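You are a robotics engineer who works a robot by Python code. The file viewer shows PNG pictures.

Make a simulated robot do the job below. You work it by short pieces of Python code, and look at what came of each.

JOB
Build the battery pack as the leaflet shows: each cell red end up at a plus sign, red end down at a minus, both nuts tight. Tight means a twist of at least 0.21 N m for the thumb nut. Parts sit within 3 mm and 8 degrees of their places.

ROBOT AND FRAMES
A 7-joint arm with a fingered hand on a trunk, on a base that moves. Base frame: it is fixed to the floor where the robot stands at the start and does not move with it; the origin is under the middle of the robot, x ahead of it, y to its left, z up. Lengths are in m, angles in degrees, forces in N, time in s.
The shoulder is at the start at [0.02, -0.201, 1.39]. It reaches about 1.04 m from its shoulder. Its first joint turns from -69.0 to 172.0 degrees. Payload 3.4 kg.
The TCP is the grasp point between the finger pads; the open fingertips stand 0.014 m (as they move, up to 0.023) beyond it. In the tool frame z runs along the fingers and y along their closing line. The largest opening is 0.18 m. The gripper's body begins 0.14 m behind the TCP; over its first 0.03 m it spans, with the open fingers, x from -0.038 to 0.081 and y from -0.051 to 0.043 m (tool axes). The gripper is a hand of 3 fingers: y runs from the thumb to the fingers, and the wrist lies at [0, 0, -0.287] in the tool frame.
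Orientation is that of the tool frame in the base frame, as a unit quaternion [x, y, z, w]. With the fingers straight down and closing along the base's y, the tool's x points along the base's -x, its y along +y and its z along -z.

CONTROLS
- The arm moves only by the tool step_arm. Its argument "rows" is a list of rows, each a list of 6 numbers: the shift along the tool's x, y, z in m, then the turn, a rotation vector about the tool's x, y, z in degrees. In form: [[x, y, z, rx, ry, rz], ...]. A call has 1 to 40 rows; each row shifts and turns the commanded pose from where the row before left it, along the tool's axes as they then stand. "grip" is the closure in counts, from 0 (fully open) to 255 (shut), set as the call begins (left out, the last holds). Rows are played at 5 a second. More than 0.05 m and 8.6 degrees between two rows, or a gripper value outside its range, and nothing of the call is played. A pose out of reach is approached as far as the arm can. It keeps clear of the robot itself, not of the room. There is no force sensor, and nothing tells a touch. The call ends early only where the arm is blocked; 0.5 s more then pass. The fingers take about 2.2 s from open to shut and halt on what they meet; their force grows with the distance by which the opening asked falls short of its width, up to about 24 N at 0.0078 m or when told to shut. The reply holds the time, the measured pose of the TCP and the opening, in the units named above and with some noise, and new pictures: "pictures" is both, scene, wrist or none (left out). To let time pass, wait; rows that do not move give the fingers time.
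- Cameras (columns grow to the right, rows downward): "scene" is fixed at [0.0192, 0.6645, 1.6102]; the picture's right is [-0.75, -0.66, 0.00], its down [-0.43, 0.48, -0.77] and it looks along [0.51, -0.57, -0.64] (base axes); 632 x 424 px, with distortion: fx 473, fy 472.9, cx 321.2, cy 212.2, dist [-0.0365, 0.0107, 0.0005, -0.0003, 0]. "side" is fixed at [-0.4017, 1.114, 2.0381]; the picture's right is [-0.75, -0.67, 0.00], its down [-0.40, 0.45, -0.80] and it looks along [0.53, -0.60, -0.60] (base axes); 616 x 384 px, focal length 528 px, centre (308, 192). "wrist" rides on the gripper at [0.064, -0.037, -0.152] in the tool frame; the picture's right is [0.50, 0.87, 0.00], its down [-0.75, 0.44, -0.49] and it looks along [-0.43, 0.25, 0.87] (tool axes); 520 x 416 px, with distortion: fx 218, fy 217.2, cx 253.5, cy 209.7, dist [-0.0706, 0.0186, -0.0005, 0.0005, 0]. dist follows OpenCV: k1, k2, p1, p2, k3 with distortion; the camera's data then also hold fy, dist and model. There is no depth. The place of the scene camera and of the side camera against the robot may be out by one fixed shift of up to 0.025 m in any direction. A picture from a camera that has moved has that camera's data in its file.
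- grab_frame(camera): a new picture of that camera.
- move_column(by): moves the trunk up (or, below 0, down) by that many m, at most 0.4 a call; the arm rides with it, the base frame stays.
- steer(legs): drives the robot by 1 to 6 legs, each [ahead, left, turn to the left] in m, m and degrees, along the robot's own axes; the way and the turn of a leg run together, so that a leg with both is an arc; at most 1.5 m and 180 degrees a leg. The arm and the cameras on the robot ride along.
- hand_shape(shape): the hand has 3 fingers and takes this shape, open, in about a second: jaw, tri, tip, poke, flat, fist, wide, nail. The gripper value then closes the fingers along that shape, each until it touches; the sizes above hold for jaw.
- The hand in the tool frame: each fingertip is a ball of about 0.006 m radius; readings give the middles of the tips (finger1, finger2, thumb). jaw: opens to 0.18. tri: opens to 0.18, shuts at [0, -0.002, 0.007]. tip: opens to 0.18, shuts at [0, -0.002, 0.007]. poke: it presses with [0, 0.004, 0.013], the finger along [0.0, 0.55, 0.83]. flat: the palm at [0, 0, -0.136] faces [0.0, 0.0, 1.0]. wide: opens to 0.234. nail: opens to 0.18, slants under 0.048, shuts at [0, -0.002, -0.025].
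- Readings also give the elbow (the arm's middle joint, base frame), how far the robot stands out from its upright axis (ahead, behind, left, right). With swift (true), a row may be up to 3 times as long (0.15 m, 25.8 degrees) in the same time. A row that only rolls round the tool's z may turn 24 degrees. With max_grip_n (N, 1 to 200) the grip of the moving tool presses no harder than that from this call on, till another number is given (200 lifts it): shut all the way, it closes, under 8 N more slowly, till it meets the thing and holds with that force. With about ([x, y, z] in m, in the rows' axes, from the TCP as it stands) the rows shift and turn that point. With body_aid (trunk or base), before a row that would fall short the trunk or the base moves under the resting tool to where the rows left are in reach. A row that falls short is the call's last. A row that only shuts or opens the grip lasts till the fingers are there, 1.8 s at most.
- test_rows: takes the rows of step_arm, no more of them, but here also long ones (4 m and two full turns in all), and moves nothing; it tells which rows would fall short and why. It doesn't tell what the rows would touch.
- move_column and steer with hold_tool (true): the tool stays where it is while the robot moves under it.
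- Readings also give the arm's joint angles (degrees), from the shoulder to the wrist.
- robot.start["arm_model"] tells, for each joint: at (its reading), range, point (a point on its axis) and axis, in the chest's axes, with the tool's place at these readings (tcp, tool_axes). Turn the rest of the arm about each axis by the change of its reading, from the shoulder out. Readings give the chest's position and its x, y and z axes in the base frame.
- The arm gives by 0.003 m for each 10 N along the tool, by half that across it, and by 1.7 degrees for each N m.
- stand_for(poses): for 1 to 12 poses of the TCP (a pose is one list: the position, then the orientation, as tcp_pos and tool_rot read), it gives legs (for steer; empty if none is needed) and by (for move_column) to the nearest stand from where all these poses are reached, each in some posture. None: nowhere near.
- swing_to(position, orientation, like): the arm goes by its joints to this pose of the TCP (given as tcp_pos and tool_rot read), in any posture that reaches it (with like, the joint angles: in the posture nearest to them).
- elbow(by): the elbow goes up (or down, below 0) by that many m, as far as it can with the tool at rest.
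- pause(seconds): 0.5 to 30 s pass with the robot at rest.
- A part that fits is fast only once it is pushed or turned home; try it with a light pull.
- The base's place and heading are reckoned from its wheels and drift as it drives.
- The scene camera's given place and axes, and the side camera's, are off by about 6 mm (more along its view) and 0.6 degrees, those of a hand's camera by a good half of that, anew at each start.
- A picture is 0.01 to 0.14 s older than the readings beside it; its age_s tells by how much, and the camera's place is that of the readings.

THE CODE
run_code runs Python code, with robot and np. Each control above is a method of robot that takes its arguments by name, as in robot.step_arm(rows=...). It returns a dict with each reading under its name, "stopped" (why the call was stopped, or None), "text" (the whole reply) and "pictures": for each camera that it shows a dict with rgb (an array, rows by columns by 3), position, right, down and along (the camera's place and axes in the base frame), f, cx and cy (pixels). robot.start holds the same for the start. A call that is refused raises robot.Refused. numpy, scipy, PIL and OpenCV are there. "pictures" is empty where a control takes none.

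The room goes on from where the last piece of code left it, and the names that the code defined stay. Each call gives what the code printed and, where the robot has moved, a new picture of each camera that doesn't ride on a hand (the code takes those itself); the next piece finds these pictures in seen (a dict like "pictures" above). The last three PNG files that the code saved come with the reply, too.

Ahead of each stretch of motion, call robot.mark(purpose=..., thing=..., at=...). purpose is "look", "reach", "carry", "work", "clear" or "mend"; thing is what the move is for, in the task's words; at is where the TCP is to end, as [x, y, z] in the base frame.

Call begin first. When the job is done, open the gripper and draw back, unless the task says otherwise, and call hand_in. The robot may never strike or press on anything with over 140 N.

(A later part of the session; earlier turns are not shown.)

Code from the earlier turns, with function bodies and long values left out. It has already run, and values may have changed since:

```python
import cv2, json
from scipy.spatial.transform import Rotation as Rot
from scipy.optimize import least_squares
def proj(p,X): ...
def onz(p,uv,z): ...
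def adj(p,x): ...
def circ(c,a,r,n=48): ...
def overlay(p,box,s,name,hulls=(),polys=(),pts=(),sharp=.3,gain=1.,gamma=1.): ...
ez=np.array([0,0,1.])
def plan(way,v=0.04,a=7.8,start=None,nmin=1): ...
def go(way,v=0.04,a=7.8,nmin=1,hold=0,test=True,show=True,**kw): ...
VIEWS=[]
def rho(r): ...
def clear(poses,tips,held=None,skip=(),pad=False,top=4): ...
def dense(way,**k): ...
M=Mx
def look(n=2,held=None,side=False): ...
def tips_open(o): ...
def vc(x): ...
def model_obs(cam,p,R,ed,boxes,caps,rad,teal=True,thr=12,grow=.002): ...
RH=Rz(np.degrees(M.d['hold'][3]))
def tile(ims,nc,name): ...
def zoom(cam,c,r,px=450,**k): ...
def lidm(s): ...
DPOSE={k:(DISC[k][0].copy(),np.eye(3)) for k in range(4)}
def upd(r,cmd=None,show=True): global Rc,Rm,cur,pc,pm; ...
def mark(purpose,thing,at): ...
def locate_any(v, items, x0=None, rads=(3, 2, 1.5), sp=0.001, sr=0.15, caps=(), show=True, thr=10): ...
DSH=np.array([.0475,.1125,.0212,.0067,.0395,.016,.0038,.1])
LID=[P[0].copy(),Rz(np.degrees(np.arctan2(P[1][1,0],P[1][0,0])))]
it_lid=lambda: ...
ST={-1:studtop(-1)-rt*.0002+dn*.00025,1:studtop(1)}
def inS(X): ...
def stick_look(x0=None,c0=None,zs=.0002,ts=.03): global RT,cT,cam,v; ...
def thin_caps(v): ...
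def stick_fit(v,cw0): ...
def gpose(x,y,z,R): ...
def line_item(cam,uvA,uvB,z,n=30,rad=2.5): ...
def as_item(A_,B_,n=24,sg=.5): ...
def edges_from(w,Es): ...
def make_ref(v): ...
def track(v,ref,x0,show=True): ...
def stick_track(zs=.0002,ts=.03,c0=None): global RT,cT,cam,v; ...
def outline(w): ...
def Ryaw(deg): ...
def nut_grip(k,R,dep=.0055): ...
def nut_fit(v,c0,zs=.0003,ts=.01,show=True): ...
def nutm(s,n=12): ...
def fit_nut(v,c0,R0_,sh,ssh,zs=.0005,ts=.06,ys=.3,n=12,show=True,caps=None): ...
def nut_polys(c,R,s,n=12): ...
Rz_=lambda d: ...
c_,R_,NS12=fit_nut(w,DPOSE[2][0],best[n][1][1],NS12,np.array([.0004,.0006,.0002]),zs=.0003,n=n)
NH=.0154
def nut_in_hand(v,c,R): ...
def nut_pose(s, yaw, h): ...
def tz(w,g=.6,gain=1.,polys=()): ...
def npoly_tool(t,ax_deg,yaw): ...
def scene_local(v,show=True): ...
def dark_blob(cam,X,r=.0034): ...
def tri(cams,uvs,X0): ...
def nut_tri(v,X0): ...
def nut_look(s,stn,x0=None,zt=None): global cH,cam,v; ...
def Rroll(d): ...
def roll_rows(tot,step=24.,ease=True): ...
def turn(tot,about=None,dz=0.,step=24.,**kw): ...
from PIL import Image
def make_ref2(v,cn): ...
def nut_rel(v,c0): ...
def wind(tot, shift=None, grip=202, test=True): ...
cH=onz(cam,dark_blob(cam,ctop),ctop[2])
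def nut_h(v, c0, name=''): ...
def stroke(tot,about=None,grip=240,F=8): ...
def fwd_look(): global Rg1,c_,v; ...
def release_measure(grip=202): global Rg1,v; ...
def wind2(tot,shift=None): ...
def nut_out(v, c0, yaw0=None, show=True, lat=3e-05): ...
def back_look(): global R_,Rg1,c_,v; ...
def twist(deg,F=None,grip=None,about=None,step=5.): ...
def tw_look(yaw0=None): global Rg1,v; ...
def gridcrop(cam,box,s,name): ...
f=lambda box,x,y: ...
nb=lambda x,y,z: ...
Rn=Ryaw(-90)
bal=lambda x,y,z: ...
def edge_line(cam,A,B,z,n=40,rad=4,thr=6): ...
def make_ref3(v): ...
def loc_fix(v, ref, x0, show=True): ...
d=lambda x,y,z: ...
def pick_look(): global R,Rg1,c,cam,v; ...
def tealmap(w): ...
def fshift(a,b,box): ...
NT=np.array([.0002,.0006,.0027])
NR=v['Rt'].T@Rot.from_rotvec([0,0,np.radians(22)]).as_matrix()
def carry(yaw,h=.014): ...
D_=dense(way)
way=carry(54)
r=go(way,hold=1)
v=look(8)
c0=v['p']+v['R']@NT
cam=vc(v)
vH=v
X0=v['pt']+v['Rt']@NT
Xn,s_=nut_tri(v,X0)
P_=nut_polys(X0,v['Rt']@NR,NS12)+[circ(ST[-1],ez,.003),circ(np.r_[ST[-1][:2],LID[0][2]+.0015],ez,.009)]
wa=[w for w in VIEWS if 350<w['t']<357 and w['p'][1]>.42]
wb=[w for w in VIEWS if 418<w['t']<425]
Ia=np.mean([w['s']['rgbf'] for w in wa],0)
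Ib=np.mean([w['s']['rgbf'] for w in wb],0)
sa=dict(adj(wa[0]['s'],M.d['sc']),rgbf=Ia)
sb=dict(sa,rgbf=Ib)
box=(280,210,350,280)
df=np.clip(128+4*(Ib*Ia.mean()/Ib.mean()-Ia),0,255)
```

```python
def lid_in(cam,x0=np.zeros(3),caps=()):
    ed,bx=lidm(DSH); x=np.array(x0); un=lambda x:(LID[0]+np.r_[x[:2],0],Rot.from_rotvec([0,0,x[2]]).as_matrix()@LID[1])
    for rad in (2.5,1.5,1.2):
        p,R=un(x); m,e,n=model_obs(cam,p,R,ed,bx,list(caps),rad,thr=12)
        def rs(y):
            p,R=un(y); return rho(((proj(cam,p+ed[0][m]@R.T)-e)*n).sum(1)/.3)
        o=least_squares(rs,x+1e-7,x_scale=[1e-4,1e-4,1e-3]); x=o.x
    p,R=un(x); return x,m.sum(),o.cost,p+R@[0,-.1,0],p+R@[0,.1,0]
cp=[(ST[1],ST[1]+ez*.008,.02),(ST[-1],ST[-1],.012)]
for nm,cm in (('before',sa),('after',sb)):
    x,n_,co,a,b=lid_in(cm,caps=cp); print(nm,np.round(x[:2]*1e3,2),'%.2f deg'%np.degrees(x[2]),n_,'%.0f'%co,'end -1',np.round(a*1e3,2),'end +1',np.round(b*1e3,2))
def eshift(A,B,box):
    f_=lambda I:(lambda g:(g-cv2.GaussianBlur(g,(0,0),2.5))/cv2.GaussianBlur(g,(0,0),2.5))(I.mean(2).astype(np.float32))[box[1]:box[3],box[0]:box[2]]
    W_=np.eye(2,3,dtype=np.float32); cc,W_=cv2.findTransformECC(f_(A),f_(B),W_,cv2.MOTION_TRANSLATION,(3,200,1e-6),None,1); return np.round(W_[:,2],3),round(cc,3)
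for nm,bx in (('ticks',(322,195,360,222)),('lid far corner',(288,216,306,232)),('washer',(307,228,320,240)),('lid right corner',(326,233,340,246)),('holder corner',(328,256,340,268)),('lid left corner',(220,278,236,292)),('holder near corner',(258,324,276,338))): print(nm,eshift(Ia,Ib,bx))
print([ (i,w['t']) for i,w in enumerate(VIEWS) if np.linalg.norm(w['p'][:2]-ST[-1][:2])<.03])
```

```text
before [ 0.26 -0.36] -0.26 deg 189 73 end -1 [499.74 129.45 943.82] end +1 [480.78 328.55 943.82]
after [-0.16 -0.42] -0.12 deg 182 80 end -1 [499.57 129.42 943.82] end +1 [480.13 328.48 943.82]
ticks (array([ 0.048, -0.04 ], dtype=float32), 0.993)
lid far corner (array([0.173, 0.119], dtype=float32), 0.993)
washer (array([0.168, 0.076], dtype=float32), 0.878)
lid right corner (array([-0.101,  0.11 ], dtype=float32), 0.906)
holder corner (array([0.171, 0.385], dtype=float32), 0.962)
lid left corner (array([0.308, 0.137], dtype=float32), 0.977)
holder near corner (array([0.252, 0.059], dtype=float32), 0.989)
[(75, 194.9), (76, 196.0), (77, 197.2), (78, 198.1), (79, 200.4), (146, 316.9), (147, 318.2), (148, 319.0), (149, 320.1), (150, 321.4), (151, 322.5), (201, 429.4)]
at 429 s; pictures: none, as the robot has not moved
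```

```python
ims=[]
for i in (146,147,151,79,78,201):
    w=dict(VIEWS[i]); 
    try:
        locate_any(w,[it_lid()],x0=np.r_[w['dv'][:3],0,0,0] if 'dv' in w else None,thr=8,sp=.002,sr=.15,rads=(4,3,2,1.5,1.3),caps=[(ST[-1],ST[-1]+ez*.02,.017)])
        ims.append(zoom(vc(w),ST[-1]-ez*.004,.018,500,gamma=.7,polys=[circ(ST[-1],ez,.003),circ(np.r_[ST[-1][:2],LID[0][2]+.0015],ez,.009)]))
    except Exception as e: print(i,e)
tile(ims,3,'a.png')
```

```text
loc n [124] cost 35 dv [-0.4 -0.5  0.4] [ 0.08 -0.18  0.19] sd [0.14 0.14 0.27] true-cmd [ 1.1 -0.8  3. ]
loc n [118] cost 47 dv [-1.5 -0.6 -0. ] [ 0.18 -0.3   0.12] sd [0.11 0.11 0.24] true-cmd [-1.7  0.7  0.6]
loc n [117] cost 46 dv [-1.4 -1.2 -0.6] [ 0.22 -0.23  0.12] sd [0.11 0.11 0.25] true-cmd [0.4 0.2 1. ]
loc n [99] cost 87 dv [ 0.1  3.3 -2.6] [ 0.03 -0.52  0.1 ] sd [0.14 0.33 0.4 ] true-cmd [-1.8  4.1 -5.3]
loc n [110] cost 74 dv [-1.3  1.6 -3.5] [ 0.13 -0.51  0.29] sd [0.1  0.18 0.24] true-cmd [-0.4  2.9 -0.9]
loc n [147] cost 67 dv [-0.1 -0.1 -0.5] [-0.06  0.4   0.14] sd [0.16 0.15 0.36] true-cmd [ 0.9 -0.2  0.7]
at 429 s; pictures: a.png
```

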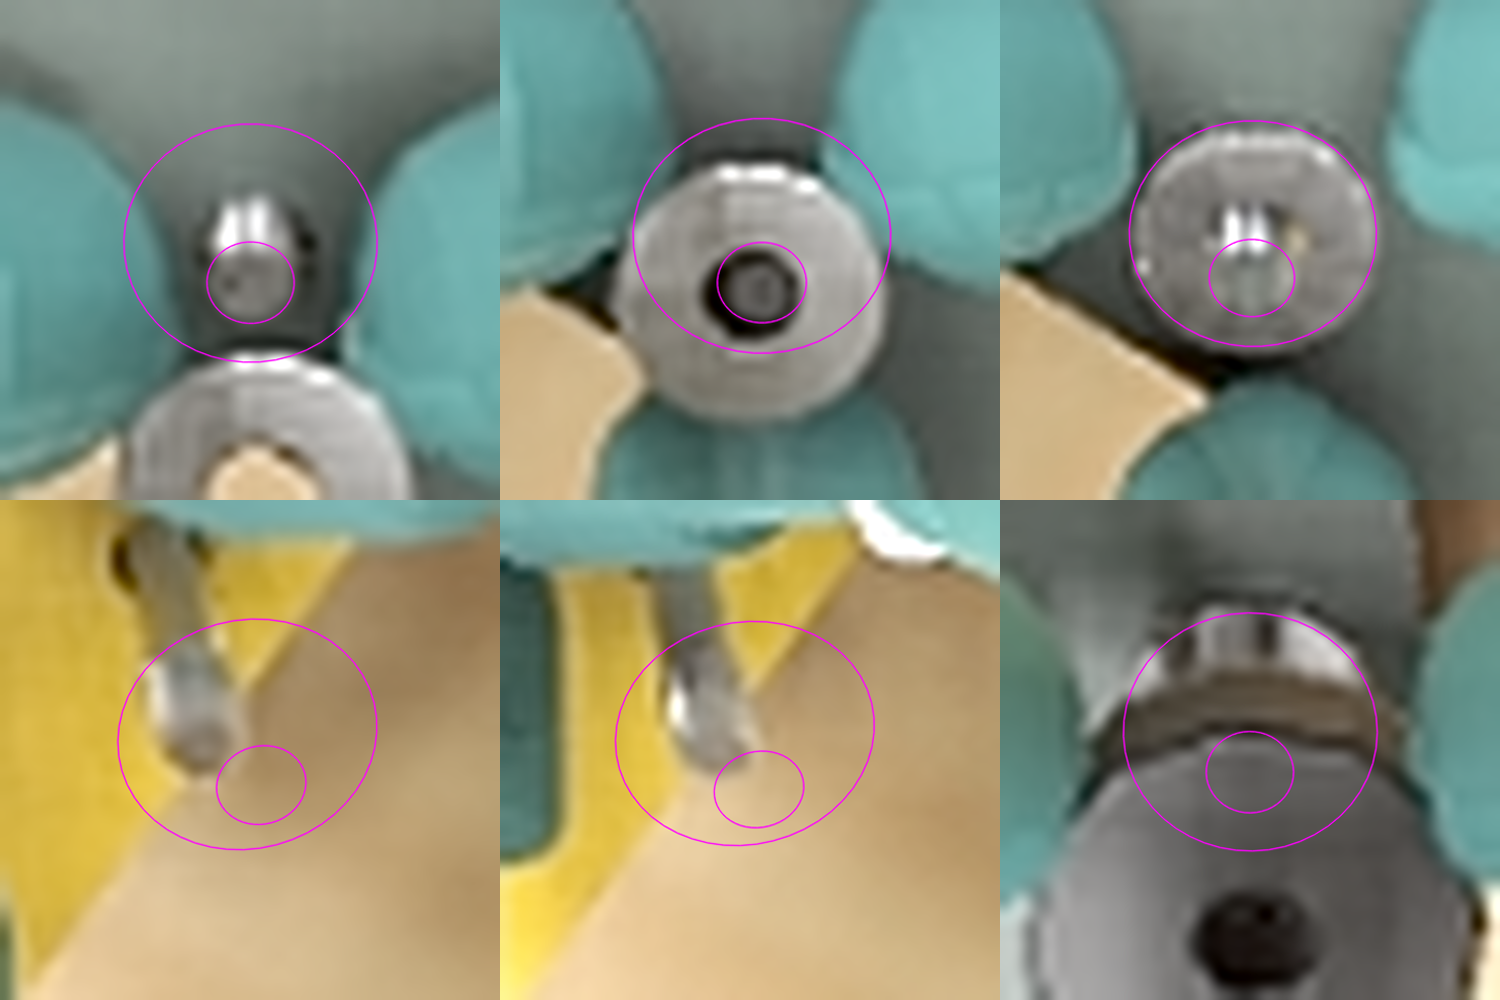

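```python
STn2=ST[-1]+RH@np.array([.0002,.0001,0]); v=vH
locate_any(v,[it_lid()],x0=np.r_[-.0001,-.0001,-.0005,0,np.radians(.2),0],thr=8,sp=.002,sr=.15,rads=(3,2,1.5,1.3),caps=[(X0-ez*.004,X0-ez*.008,.0155)]); cam=vc(v)
Xh=onz(cam,dark_blob(cam,X0),(v['pt']+v['Rt']@[0,0,.003])[2]); NT=v['Rt'].T@(Xh-v['pt']); NR=v['Rt'].T@Rot.from_rotvec([0,0,np.radians(6)]).as_matrix()
bot=v['pt']+v['Rt']@(NT+[0,0,NH]); print('NT',np.round(NT*1e3,2),'underside vs tip',np.round(RH.T@(bot-STn2)*1e3,2))
mv=STn2+ez*.0015-bot; print('move',np.round(mv*1e3,2))
r=go([(pc+mv*[1,1,.6],Rc,.005),(pc+mv,Rc,.003)],hold=1)
nut_look(-1,STn2,x0=vH['dv']); print('underside vs tip',np.round(RH.T@(cH+v['Rt']@[0,0,NH]-STn2)*1e3,2))
```

```text
loc n [147] cost 64 dv [ 0.  -0.1 -0.6] [-0.04  0.56  0.16] sd [0.16 0.15 0.35] true-cmd [ 1.  -0.2  0.6]
NT [0.59 0.67 2.99] underside vs tip [ 1.02 -0.55 14.28]
move [ -1.06   0.45 -12.78]
t 430.7 stop None tcp [0.4986 0.1304 0.9734] err mm [ 0.9 -0.7  1.5] deg [ 0.38 -0.34 -0.04] open 0.0243 q [64.3, 81.5, -88.7, 138.6, 68.3, -76.9, -160.1]
loc n [151] cost 61 dv [-0.1  0.6 -1.1] [0.04 0.87 0.01] sd [0.13 0.13 0.36] true-cmd [ 0.8 -0.1  0.4]
hole in tool [0.6  0.76 2.99] top vs tip [-0.2  -0.07 16.68] hand tilt [ 0.49 -0.47] tips [[0.0152, 0.0093, 0.0072], [-0.0147, 0.0095, 0.0068], [-0.0004, -0.0169, 0.0072]]
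underside vs tip [-0.33  0.05  1.29]
at 431 s; pictures: scene, side, a.png
```

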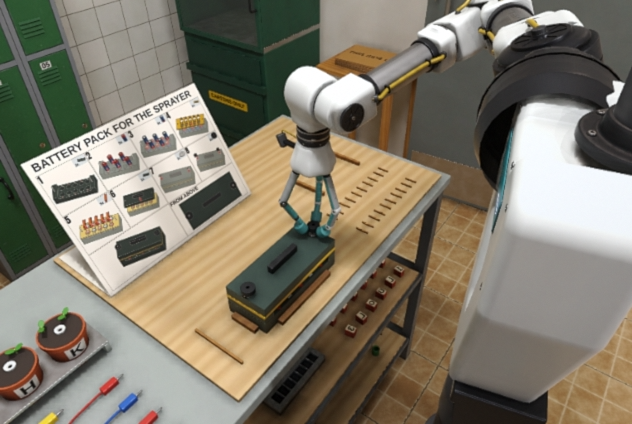

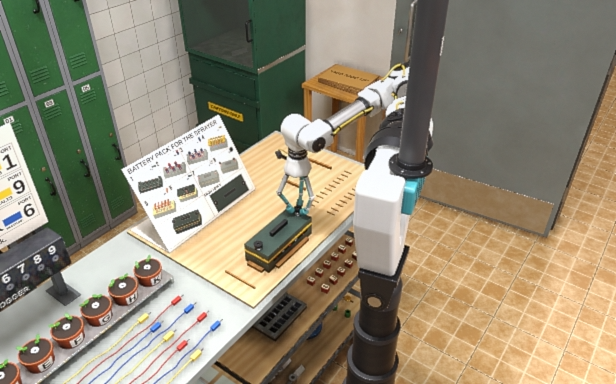

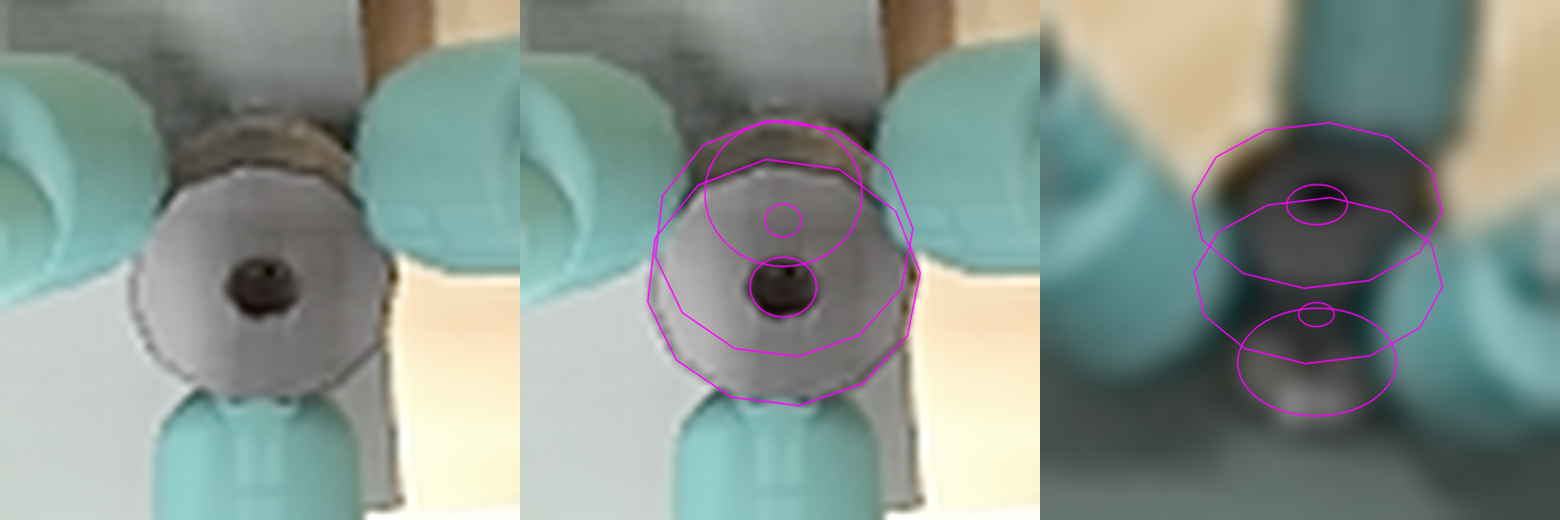

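```python
v1=v; REF2=make_ref2(v1,cH); pc1=pc.copy(); cH1=cH.copy()
r=go([(pc+RH@np.array([.0003,0,-.0045]),Rc,.002)],hold=1)
v=look(8); Rg1=v1['Rt']; track(v,REF2,v1['dv']); print('moved',np.round(RH.T@(v['pt']-v1['pt'])*1e3,2),'cmd',np.round(RH.T@(pc-pc1)*1e3,2),'tips',v['tips'].tolist()); cam=vc(v)
X0=v['pt']+v['Rt']@NT; print('hole px',np.round(dark_blob(cam,X0),2),'before',np.round(dark_blob(vc(v1),cH1),2),'top vs tip',np.round(RH.T@(X0-STn2)*1e3,2))
s_=scene_local(v); tile([zoom(vc(v1),cH1-ez*.005,.028,520,gamma=.55),zoom(cam,X0-ez*.005,.028,520,gamma=.55),zoom(s_,X0-ez*.01,.03,520,gamma=.6)],3,'a.png')
```

```text
t 431.6 stop None tcp [0.4991 0.1302 0.9679] err mm [ 1.1 -0.9  0.5] deg [ 0.38 -0.34 -0.04] open 0.0242 q [63.8, 81.2, -89.0, 138.1, 67.8, -76.6, -160.1]
track n 2461 cost 1166 sd [0.02 0.02 0.01] tilt [-0.04  0.06  0.01]
moved [ 0.72 -0.03 -4.53] cmd [ 0.3 -0.  -4.5] tips [[0.0152, 0.0093, 0.0072], [-0.0147, 0.0095, 0.0068], [-0.0004, -0.0169, 0.0072]]
hole px [253.92 192.76] before [253.93 193.08] top vs tip [ 0.57 -0.02 12.16]
scene shift [-0.08 -0.4  -3.08] n 227 cost 77
at 432 s; pictures: scene, side, a.png
```

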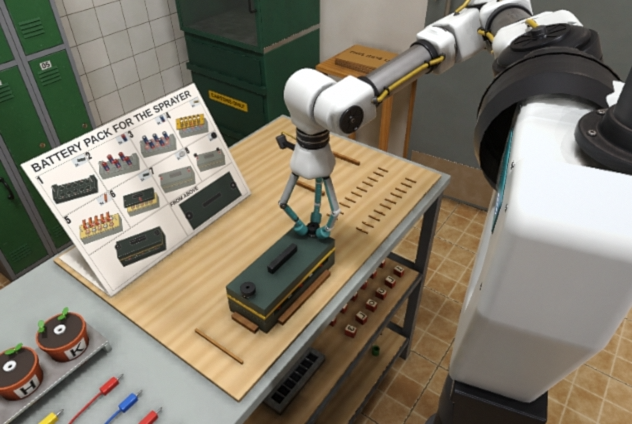

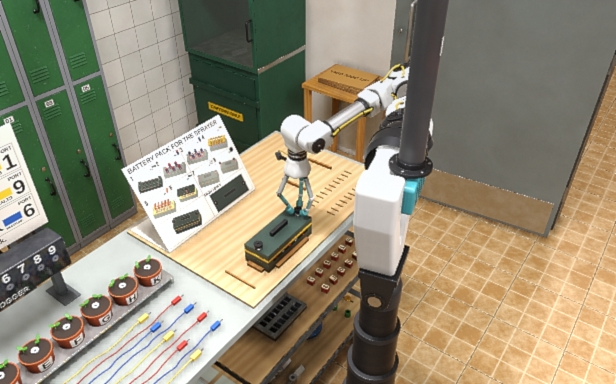

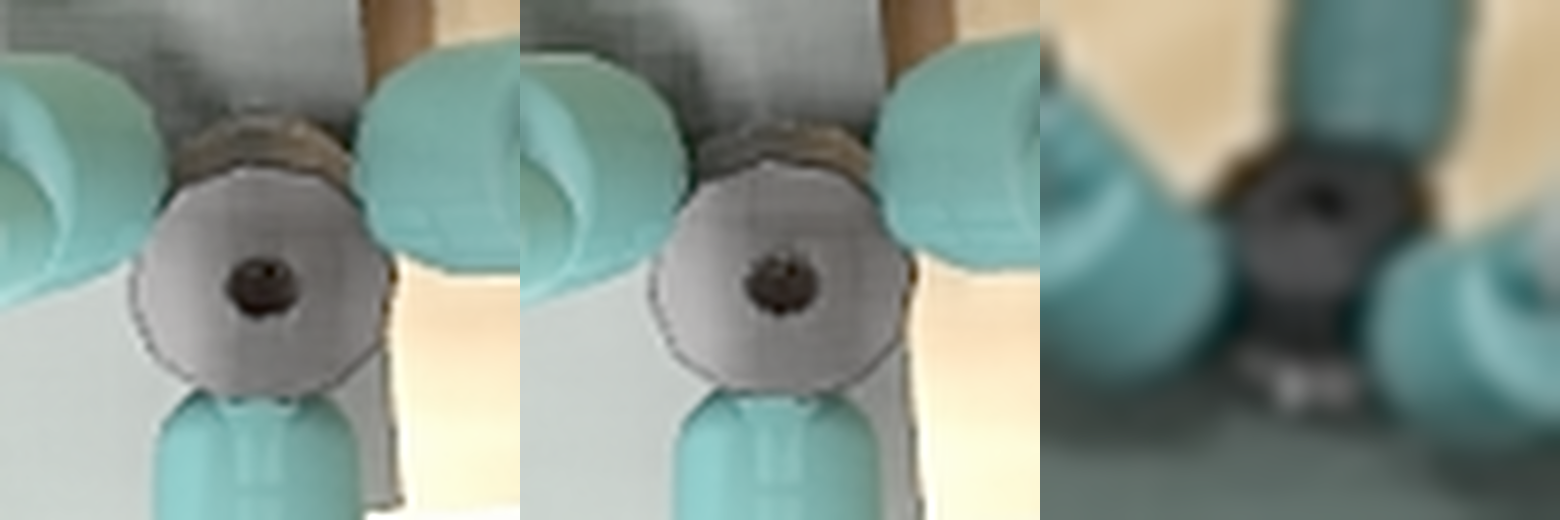

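```python
v2=v; cS=X0.copy(); REF2=make_ref2(v2,cS)
mark('work','second thumb nut',pc-ez*.0015)
rows=[[0,0,.0016,0,0,0]]+roll_rows(335); t=robot.test_rows(rows=rows); print(t['text'].split('\n')[0]); assert 'would fall short' not in t
r=turn(335,about=np.array([.0007,.0007,0]),dz=.0016); print(r["joints allow a turn about the tool's z of"])
nut_look(-1,STn2)
```

```text
every row is in reach
t 436.0 stop None tcp [0.4979 0.1303 0.9681] err mm [ 0.3 -0.6  2.3] deg [ 0.54 -0.71  0.08] open 0.0247 q [37.8, 79.9, -61.3, 138.3, 66.4, -80.8, 173.2]
[0.0, -340.0]
loc n [158] cost 87 dv [ 1.2  0.8 -2.1] [-0.26  0.96  0.18] sd [0.11 0.15 0.29] true-cmd [1.6 0.2 0.2]
hole in tool [0.23 1.29 2.99] top vs tip [ 0.42 -0.31 10.37] hand tilt [ 0.22 -0.3 ] tips [[0.0152, 0.0093, 0.0072], [-0.0147, 0.0095, 0.0068], [-0.0001, -0.0168, 0.0057]]
at 436 s; pictures: scene, side, a.png
```

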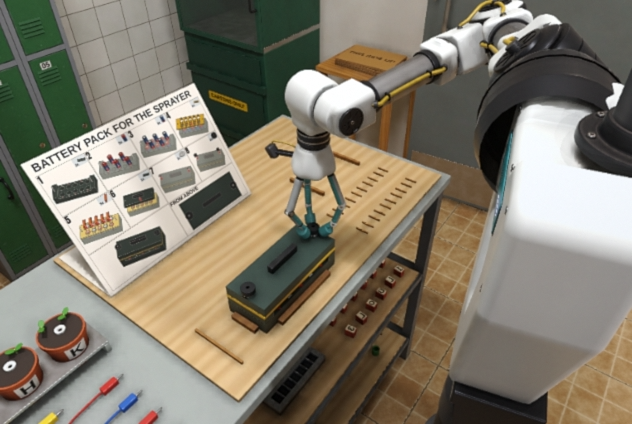

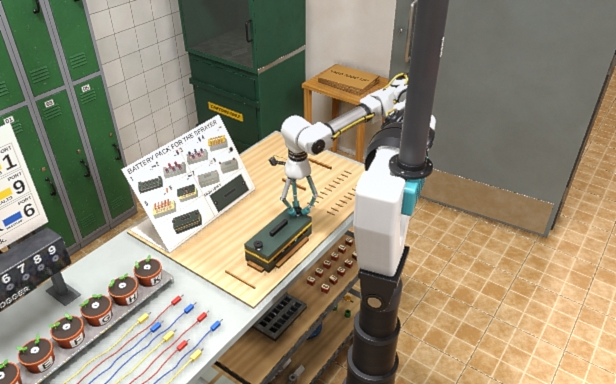

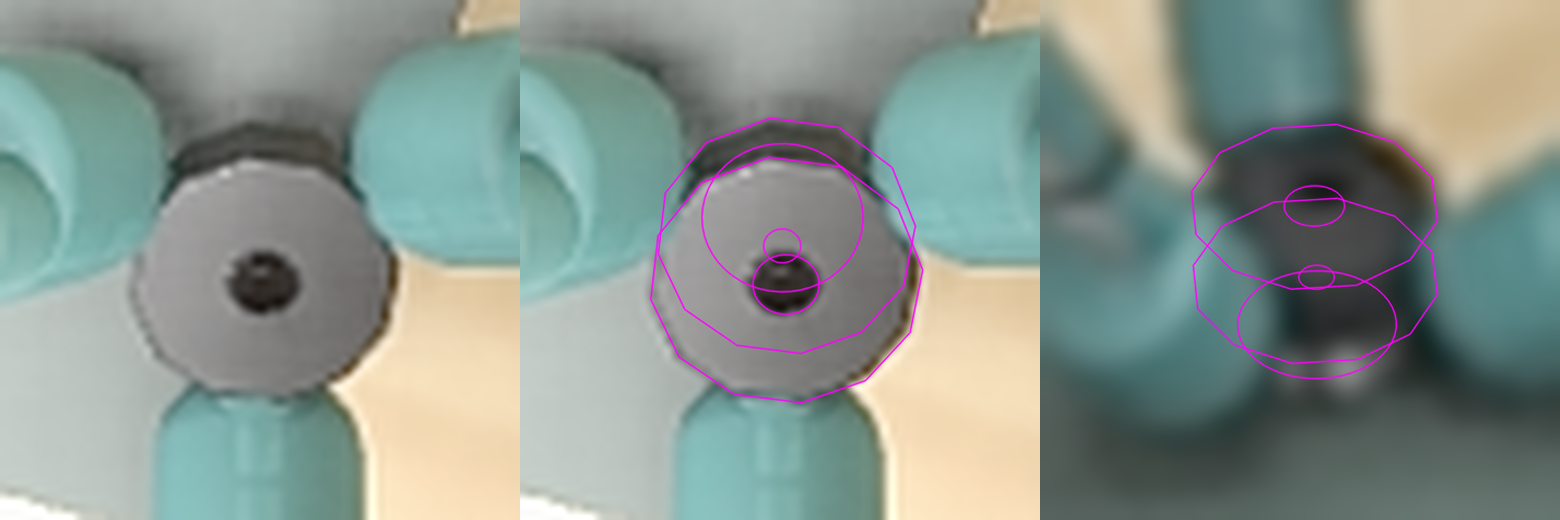

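```python
v0=v; c_=cH.copy(); REF=make_ref2(v0,cH); Rg1=v0['Rt'].copy(); pc0=pc.copy()
r=go([(pc+ez*.0028,Rc)],hold=1)
v=look(8); track(v,REF,v0['dv']); print('hand moved',np.round(RH.T@(v['pt']-v0['pt'])*1e3,2),'tips',v['tips'].tolist())
print('hole px',np.round(dark_blob(vc(v),c_),2),'before',np.round(dark_blob(vc(v0),c_),2)); nut_h(v0,c_,'before'); nut_h(v,c_,'now')
tile([zoom(vc(v0),c_-ez*.005,.028,520,gamma=.55),zoom(vc(v),c_-ez*.005,.028,520,gamma=.55)],2,'a.png')
```

```text
t 437.1 stop None tcp [0.4983 0.1319 0.9692] err mm [0.7 1.  0.6] deg [ 0.54 -0.6   0.08] open 0.0235 q [37.9, 80.0, -61.2, 138.4, 66.6, -80.8, 173.2]
track n 2878 cost 961 sd [0.01 0.03 0.02] tilt [0.02 0.01 0.02]
hand moved [0.11 0.18 0.87] tips [[0.0152, 0.0093, 0.0072], [-0.0147, 0.0095, 0.0068], [-0.0005, -0.0163, 0.0066]]
hole px [254.45 193.59] before [254.29 193.74]
before dz 0.00 miss px [-0. -0.] in tool [0.23 1.29 2.99]
now dz 0.25 miss px [0.01 0.  ] in tool [0.16 1.5  3.61]
at 437 s; pictures: scene, side, a.png
```

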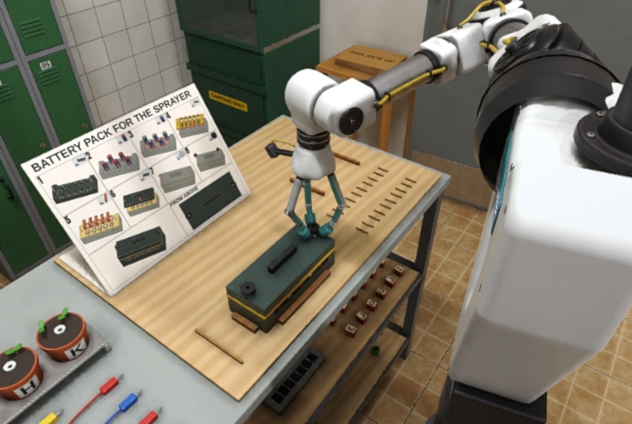

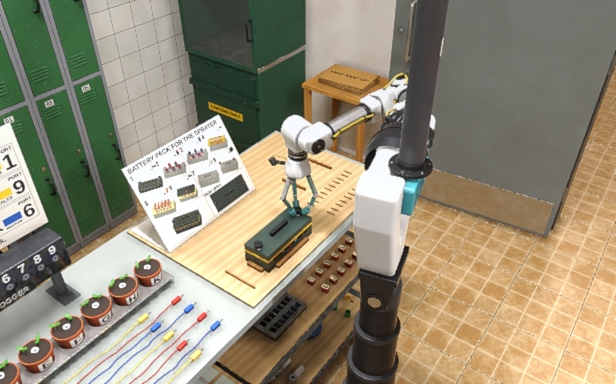

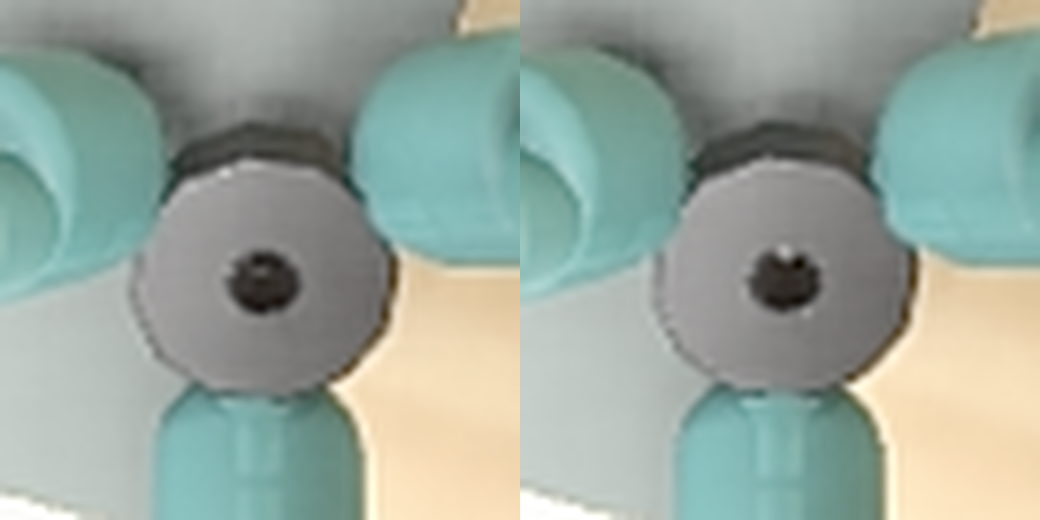

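```python
ctop=c_+ez*.0005
r=wind(-330,Rc@np.array([.0002,.0014,.002])); print(r["joints allow a turn about the tool's z of"])
v=look(8); locate_any(v,[it_lid()],thr=8,sp=.0015,sr=.2,rads=(4,3,2,1.5,1.3),caps=[(ctop-ez*.004,ctop-ez*.008,.0155)]); cam=vc(v)
def fit3(v,c0,zs=.002):
    out=[]
    for y0 in (0,10,20):
        c,R,_=fit_nut(v,c0,Rot.from_rotvec([0,0,np.radians(y0)]).as_matrix(),NS12,np.array([1e-5,1e-4,1e-4]),zs=zs,ts=.01,ys=1,caps=thin_caps(v),show=False); out.append((fit_nut.cost,c,R))
    co,c,R=min(out,key=lambda q:q[0]); print('cost %.2f'%co,'in tool',np.round(v['Rt'].T@(c-v['pt'])*1e3,2),'vs tip',np.round(RH.T@(c-STn2)*1e3,2),'yaw %.1f'%(np.degrees(np.arctan2(R[1,0],R[0,0]))%30)); return c,R
c_,R_=fit3(v,ctop); Xn,s_=nut_tri(v,c_); print(np.round(RH.T@(Xn-STn2)*1e3,2))
VB=[v]; REFB=make_ref2(v,c_); RB=v['Rt'].copy(); cB0=c_.copy(); P_=nut_polys(c_,R_,NS12)
tile([zoom(cam,c_-ez*.005,.035,520,gamma=.55),zoom(cam,c_-ez*.005,.035,520,gamma=.55,polys=P_),zoom(s_,c_-ez*.01,.035,520,gamma=.6,polys=P_)],3,'a.png')
```

```text
t 442.0 stop None tcp [0.4982 0.1292 0.9685] err mm [ 0.6 -0.3  1.9] deg [ 0.26 -0.69 -0.19] open 0.0354 q [42.8, 80.4, -67.3, 138.2, 66.0, -79.6, -156.1]
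[330.0, -10.0]
loc n [166] cost 71 dv [ 0.6  0.6 -1.9] [-0.06  0.5   0.18] sd [0.14 0.1  0.32] true-cmd [ 1.2  0.4 -0. ]
cost 0.60 in tool [ 0.18 -0.55  2.37] vs tip [ 0.49  0.02 11.6 ] yaw 1.9
scene shift [ 0.01 -0.43 -3.21] n 228 cost 74
hole in tool [ 1.61 -0.59  0.37] miss mm [ 0.75  0.48 -0.86  0.28]
[ 1.59 -0.89 13.61]
at 442 s; pictures: scene, side, a.png
```

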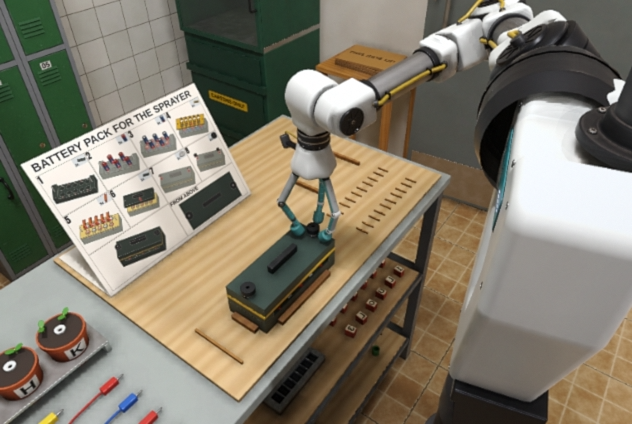

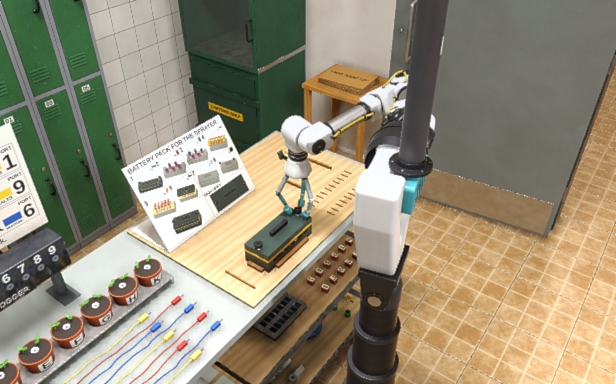

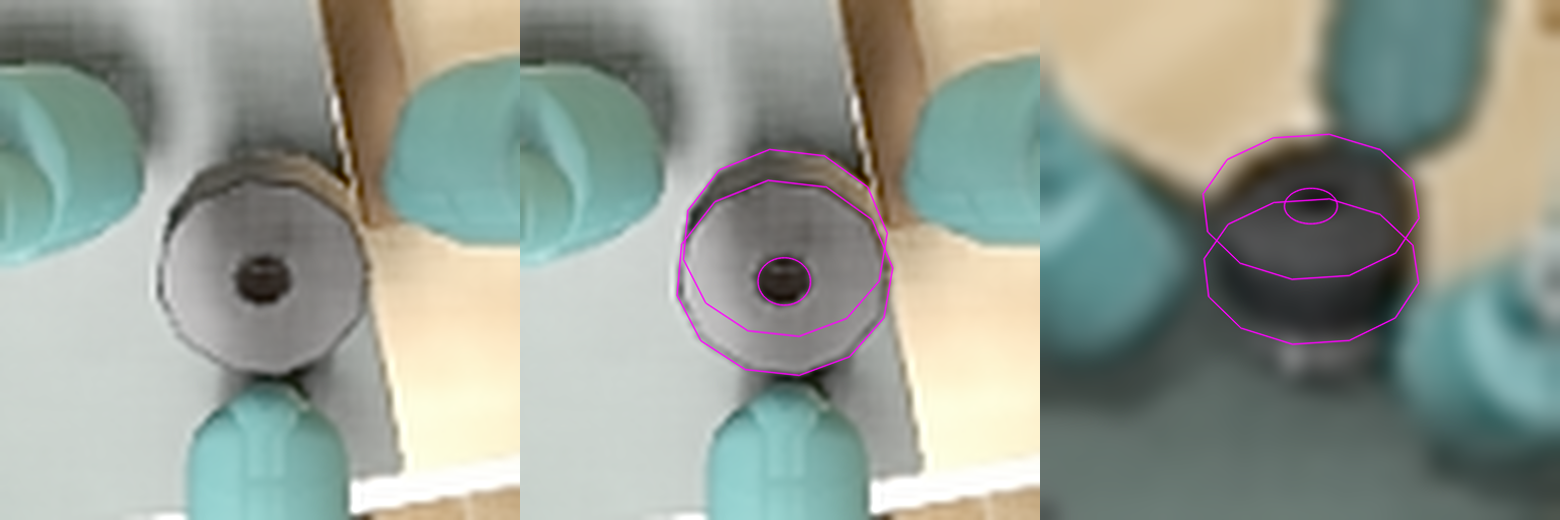

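```python
def drag(r):
    T=np.array(r['fingertips']); d=np.array([T[0][:2]@[-.5,.866],T[1][:2]@[-.5,-.866]])*1e3; print('finger drag mm',np.round(d,1)); return d
def back_look():
    global v,Rg1,c_,R_
    v=look(8); Rg1=RB; track(v,REFB,VB[0]['dv']); VB.append(v); print('true-cmd',np.round((v['pt']-pc)*1e3,2))
    c_,R_=fit3(v,c_-ez*.0009,zs=.0006); nut_h(v,cB0,'hole:')
    return [zoom(vc(v),c_-ez*.005,.035,520,gamma=.55),zoom(vc(v),c_-ez*.005,.035,520,gamma=.55,polys=nut_polys(c_,R_,NS12)),zoom(scene_local(v,False),c_-ez*.01,.035,520,gamma=.6)]
nut_h(v,cB0,'hole:')
r=stroke(325); dg=drag(r)
if r['stopped'] is None and dg.mean()>-2.2:
    r=wind(-325,-ez*.001); tile(back_look(),3,'a.png')
```

```text
hole: dz -1.83 miss px [0.13 0.  ] in tool [ 0.18 -0.54  4.2 ]
t 446.8 stop None tcp [0.4999 0.1295 0.9663] err mm [ 2.3  0.  -0.3] deg [ 0.23 -0.46  0.01] open 0.0243 q [35.6, 79.6, -58.8, 138.2, 66.4, -81.6, 168.1]
finger drag mm [-0.4  0.1]
t 452.4 stop None tcp [0.499  0.1313 0.9681] err mm [1.4 1.8 2.5] deg [ 0.19 -0.54 -0.19] open 0.0382 q [46.2, 80.5, -70.3, 138.0, 66.9, -79.3, -156.1]
track n 2567 cost 1059 sd [0.02 0.02 0.01] tilt [ 0.09  0.23 -0.02]
true-cmd [2.05 1.24 1.3 ]
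cost 0.57 in tool [-0.11  0.68  3.58] vs tip [ 0.43  0.11 10.74] yaw 10.1
hole: dz -2.16 miss px [0.21 0.  ] in tool [-0.01  0.7   4.88]
at 452 s; pictures: scene, side, a.png
```

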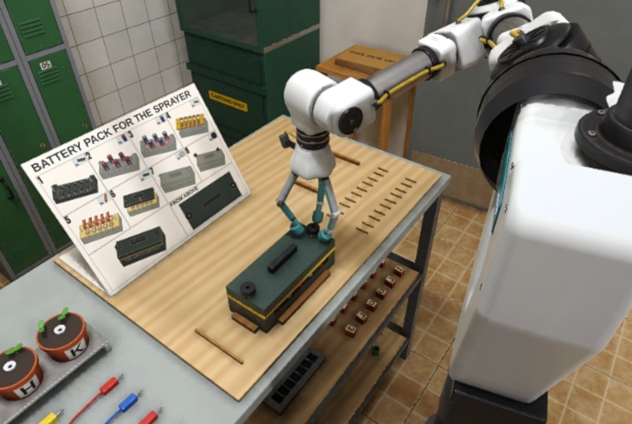

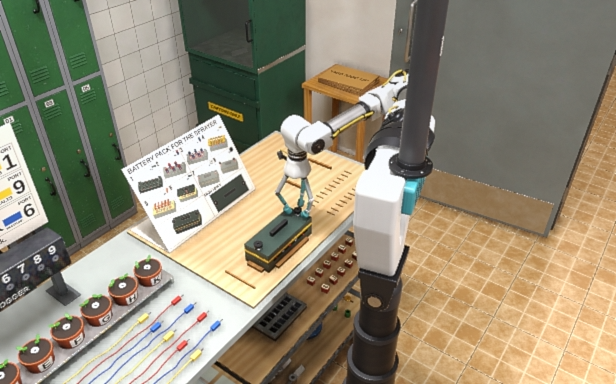

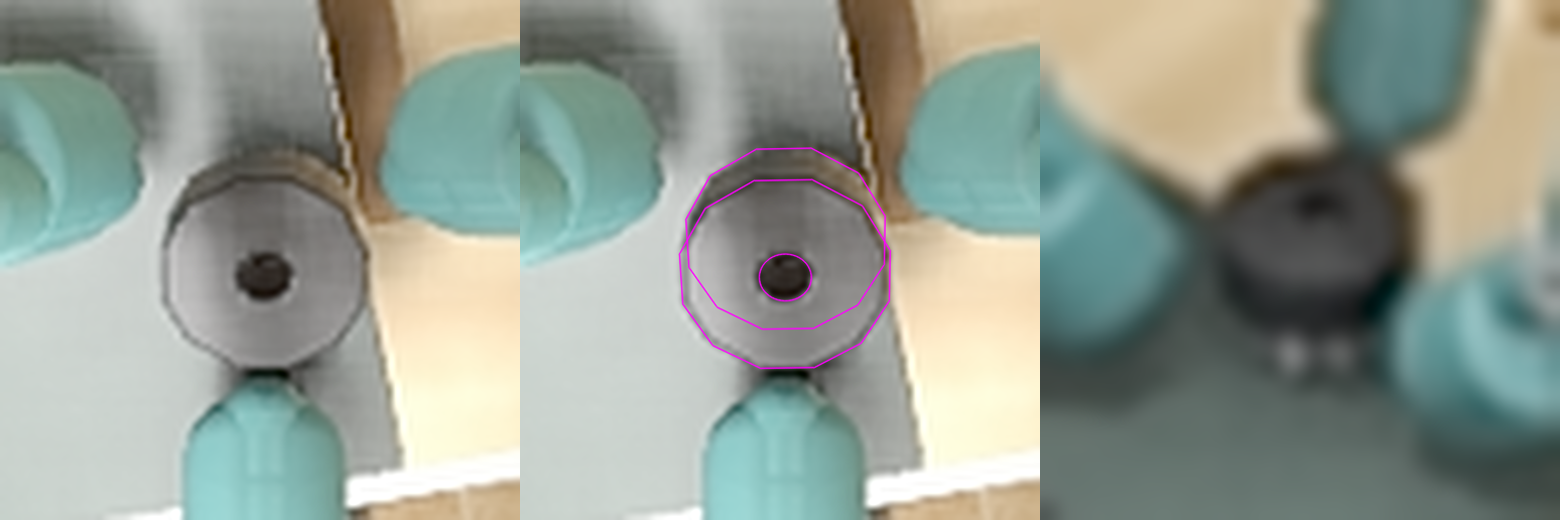

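```python
r=stroke(325); dg=drag(r)
if r['stopped'] is None and dg.mean()>-2.2:
    r=wind(-325,-ez*.002+np.array([-.0003,-.0003,0])); tile(back_look(),3,'a.png')
```

```text
t 456.6 stop None tcp [0.4995 0.1294 0.9652] err mm [ 1.9 -0.1 -0.4] deg [ 0.23 -0.69  0.01] open 0.0272 q [36.7, 80.0, -60.2, 138.2, 66.2, -80.8, 168.0]
finger drag mm [0.3 0.1]
t 461.5 stop None tcp [0.4985 0.1301 0.9657] err mm [1.2 0.9 2.1] deg [ 0.15 -0.65 -0.08] open 0.0368 q [42.8, 80.3, -67.7, 137.9, 65.7, -79.1, -156.4]
track n 2556 cost 1081 sd [0.01 0.02 0.01] tilt [0.03 0.   0.14]
true-cmd [1.9  0.31 0.49]
cost 0.62 in tool [-0.46 -0.71  1.46] vs tip [ 0.52  0.18 10.05] yaw 17.1
hole: dz -3.36 miss px [0.07 0.  ] in tool [-0.38 -0.56  3.27]
at 462 s; pictures: scene, side, a.png
```

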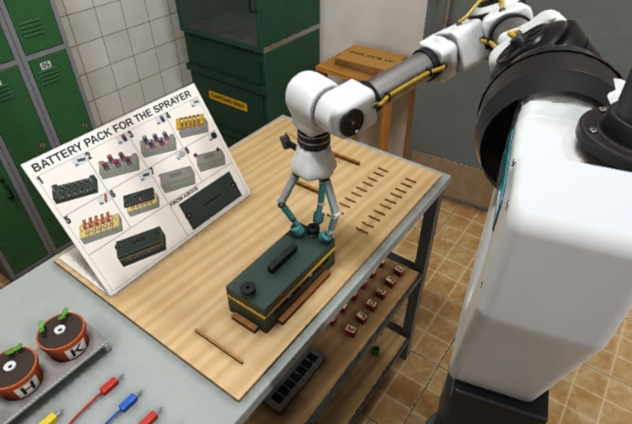

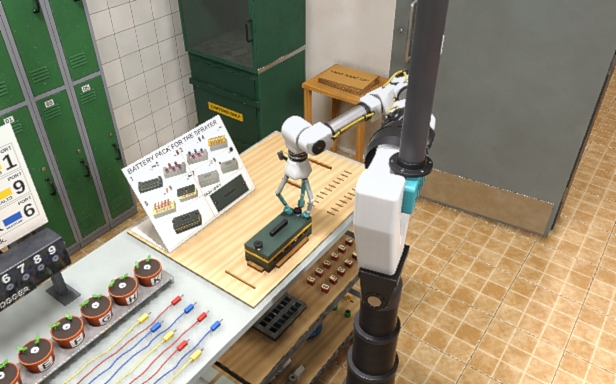

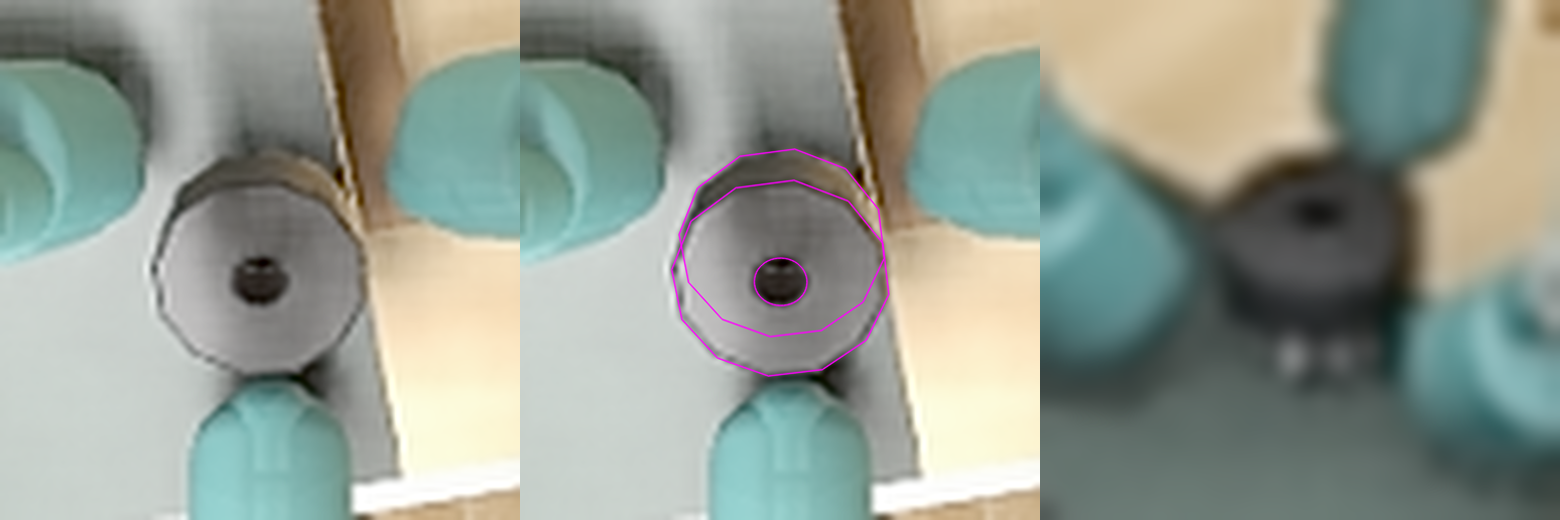

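```python
r=stroke(325); dg=drag(r)
if r['stopped'] is None and dg.mean()>-2.2:
    r=wind(-325,-ez*.001); tile(back_look(),3,'a.png')
else:
    v=look(8); v['pt']=v['p']; v['Rt']=v['R']; v['dv']=np.zeros(6); tile([zoom(vc(v),c_-ez*.005,.035,520,gamma=.55)],1,'a.png')
```

```text
t 465.8 stop None tcp [0.4993 0.129  0.9629] err mm [ 2.  -0.2 -0.7] deg [-0.12 -0.46 -0.11] open 0.0254 q [35.0, 79.3, -58.9, 137.9, 65.6, -81.4, 168.3]
finger drag mm [0.7 0.7]
t 470.7 stop None tcp [0.4983 0.1289 0.9641] err mm [ 1.  -0.3  1.5] deg [ 0.41 -0.61 -0.3 ] open 0.0374 q [42.2, 80.3, -67.0, 137.8, 66.0, -79.2, -156.3]
track n 2560 cost 1650 sd [0.02 0.02 0.01] tilt [ 0.18  0.2  -0.08]
true-cmd [1.88 0.86 0.76]
cost 0.52 in tool [-0.49  0.49  1.54] vs tip [-0.26 -0.15  9.24] yaw 22.8
hole: dz -2.24 miss px [-0.27 -0.01] in tool [-0.04 -0.14  1.42]
at 471 s; pictures: scene, side, a.png
```

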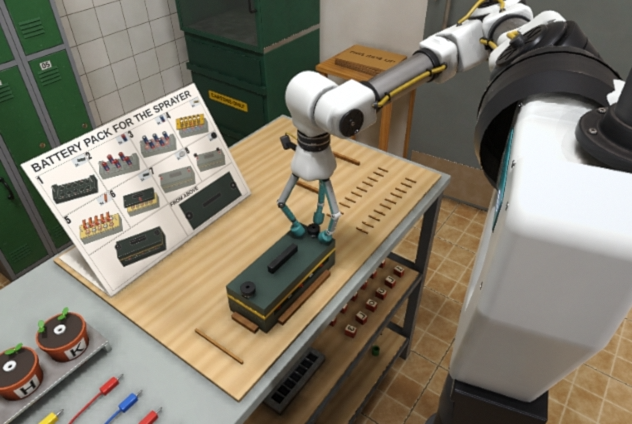

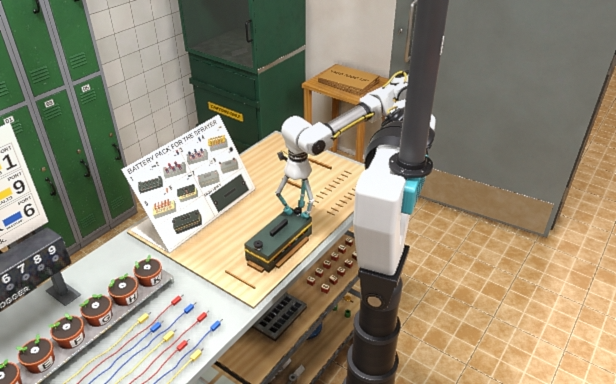

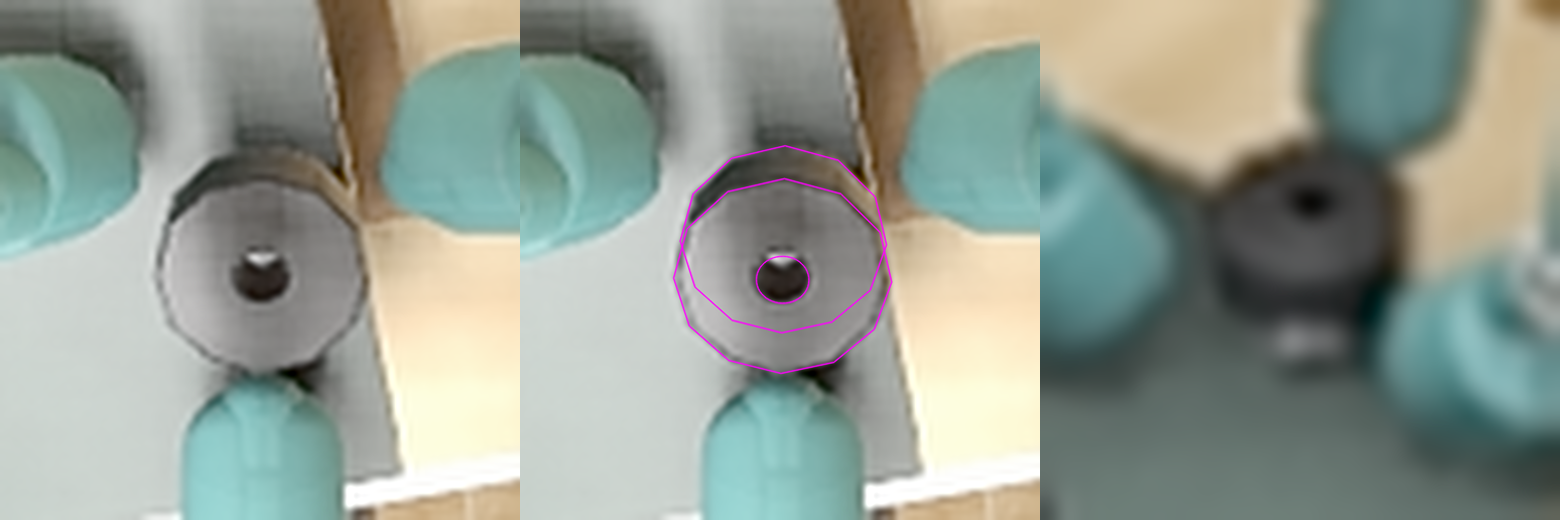

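```python
done=0
for i,a in enumerate((165,80,80)):
    r=stroke(a) if i==0 else turn(a); done+=a; dg=drag(r)
    if r['stopped'] or dg.mean()<-2.2: break
print('turned',done,r["joints allow a turn about the tool's z of"],r['fingertips'])
c_=c_-ez*.0007
v=look(8); locate_any(v,[it_lid()],thr=8,sp=.0015,sr=.2,rads=(4,3,2,1.5,1.3),caps=[(c_-ez*.004,c_-ez*.008,.0155)]); print('nut in tool',np.round(v['Rt'].T@(c_-v['pt'])*1e3,2))
tile([zoom(vc(v),c_-ez*.005,.035,520,gamma=.55),zoom(scene_local(v,False),c_-ez*.01,.035,520,gamma=.6)],2,'a.png')
```

```text
t 473.6 stop None tcp [0.4984 0.1296 0.9628] err mm [1.1 0.4 0.2] deg [ 0.18 -0.27  0.08] open 0.0272 q [39.1, 79.8, -63.4, 137.7, 66.2, -80.3, 8.1]
finger drag mm [-0.4  1.7]
t 475.3 stop None tcp [0.4983 0.1307 0.963 ] err mm [1.  1.5 0.4] deg [ 0.26 -0.68  0.26] open 0.025 q [39.0, 80.1, -63.2, 138.1, 66.0, -80.1, 88.1]
finger drag mm [-2.7 -1.5]
t 477.0 stop None tcp [0.4995 0.1294 0.9626] err mm [ 2.2  0.2 -0. ] deg [ 0.11 -0.8   0.47] open 0.0259 q [34.7, 79.4, -58.5, 138.0, 65.7, -81.4, 167.6]
finger drag mm [ 0.5 -4.8]
turned 325 [0.0, -340.0] [[0.0137, 0.0085, 0.0057], [-0.0117, 0.0123, 0.006], [-0.0007, -0.0189, 0.0074]]
loc n [156] cost 103 dv [-0.  -0.6  0.3] [-0.15  0.95  0.65] sd [0.11 0.14 0.28] true-cmd [ 2.1 -0.4  0.3]
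nut in tool [-0.91 -1.14  1.74]
at 477 s; pictures: scene, side, a.png
```

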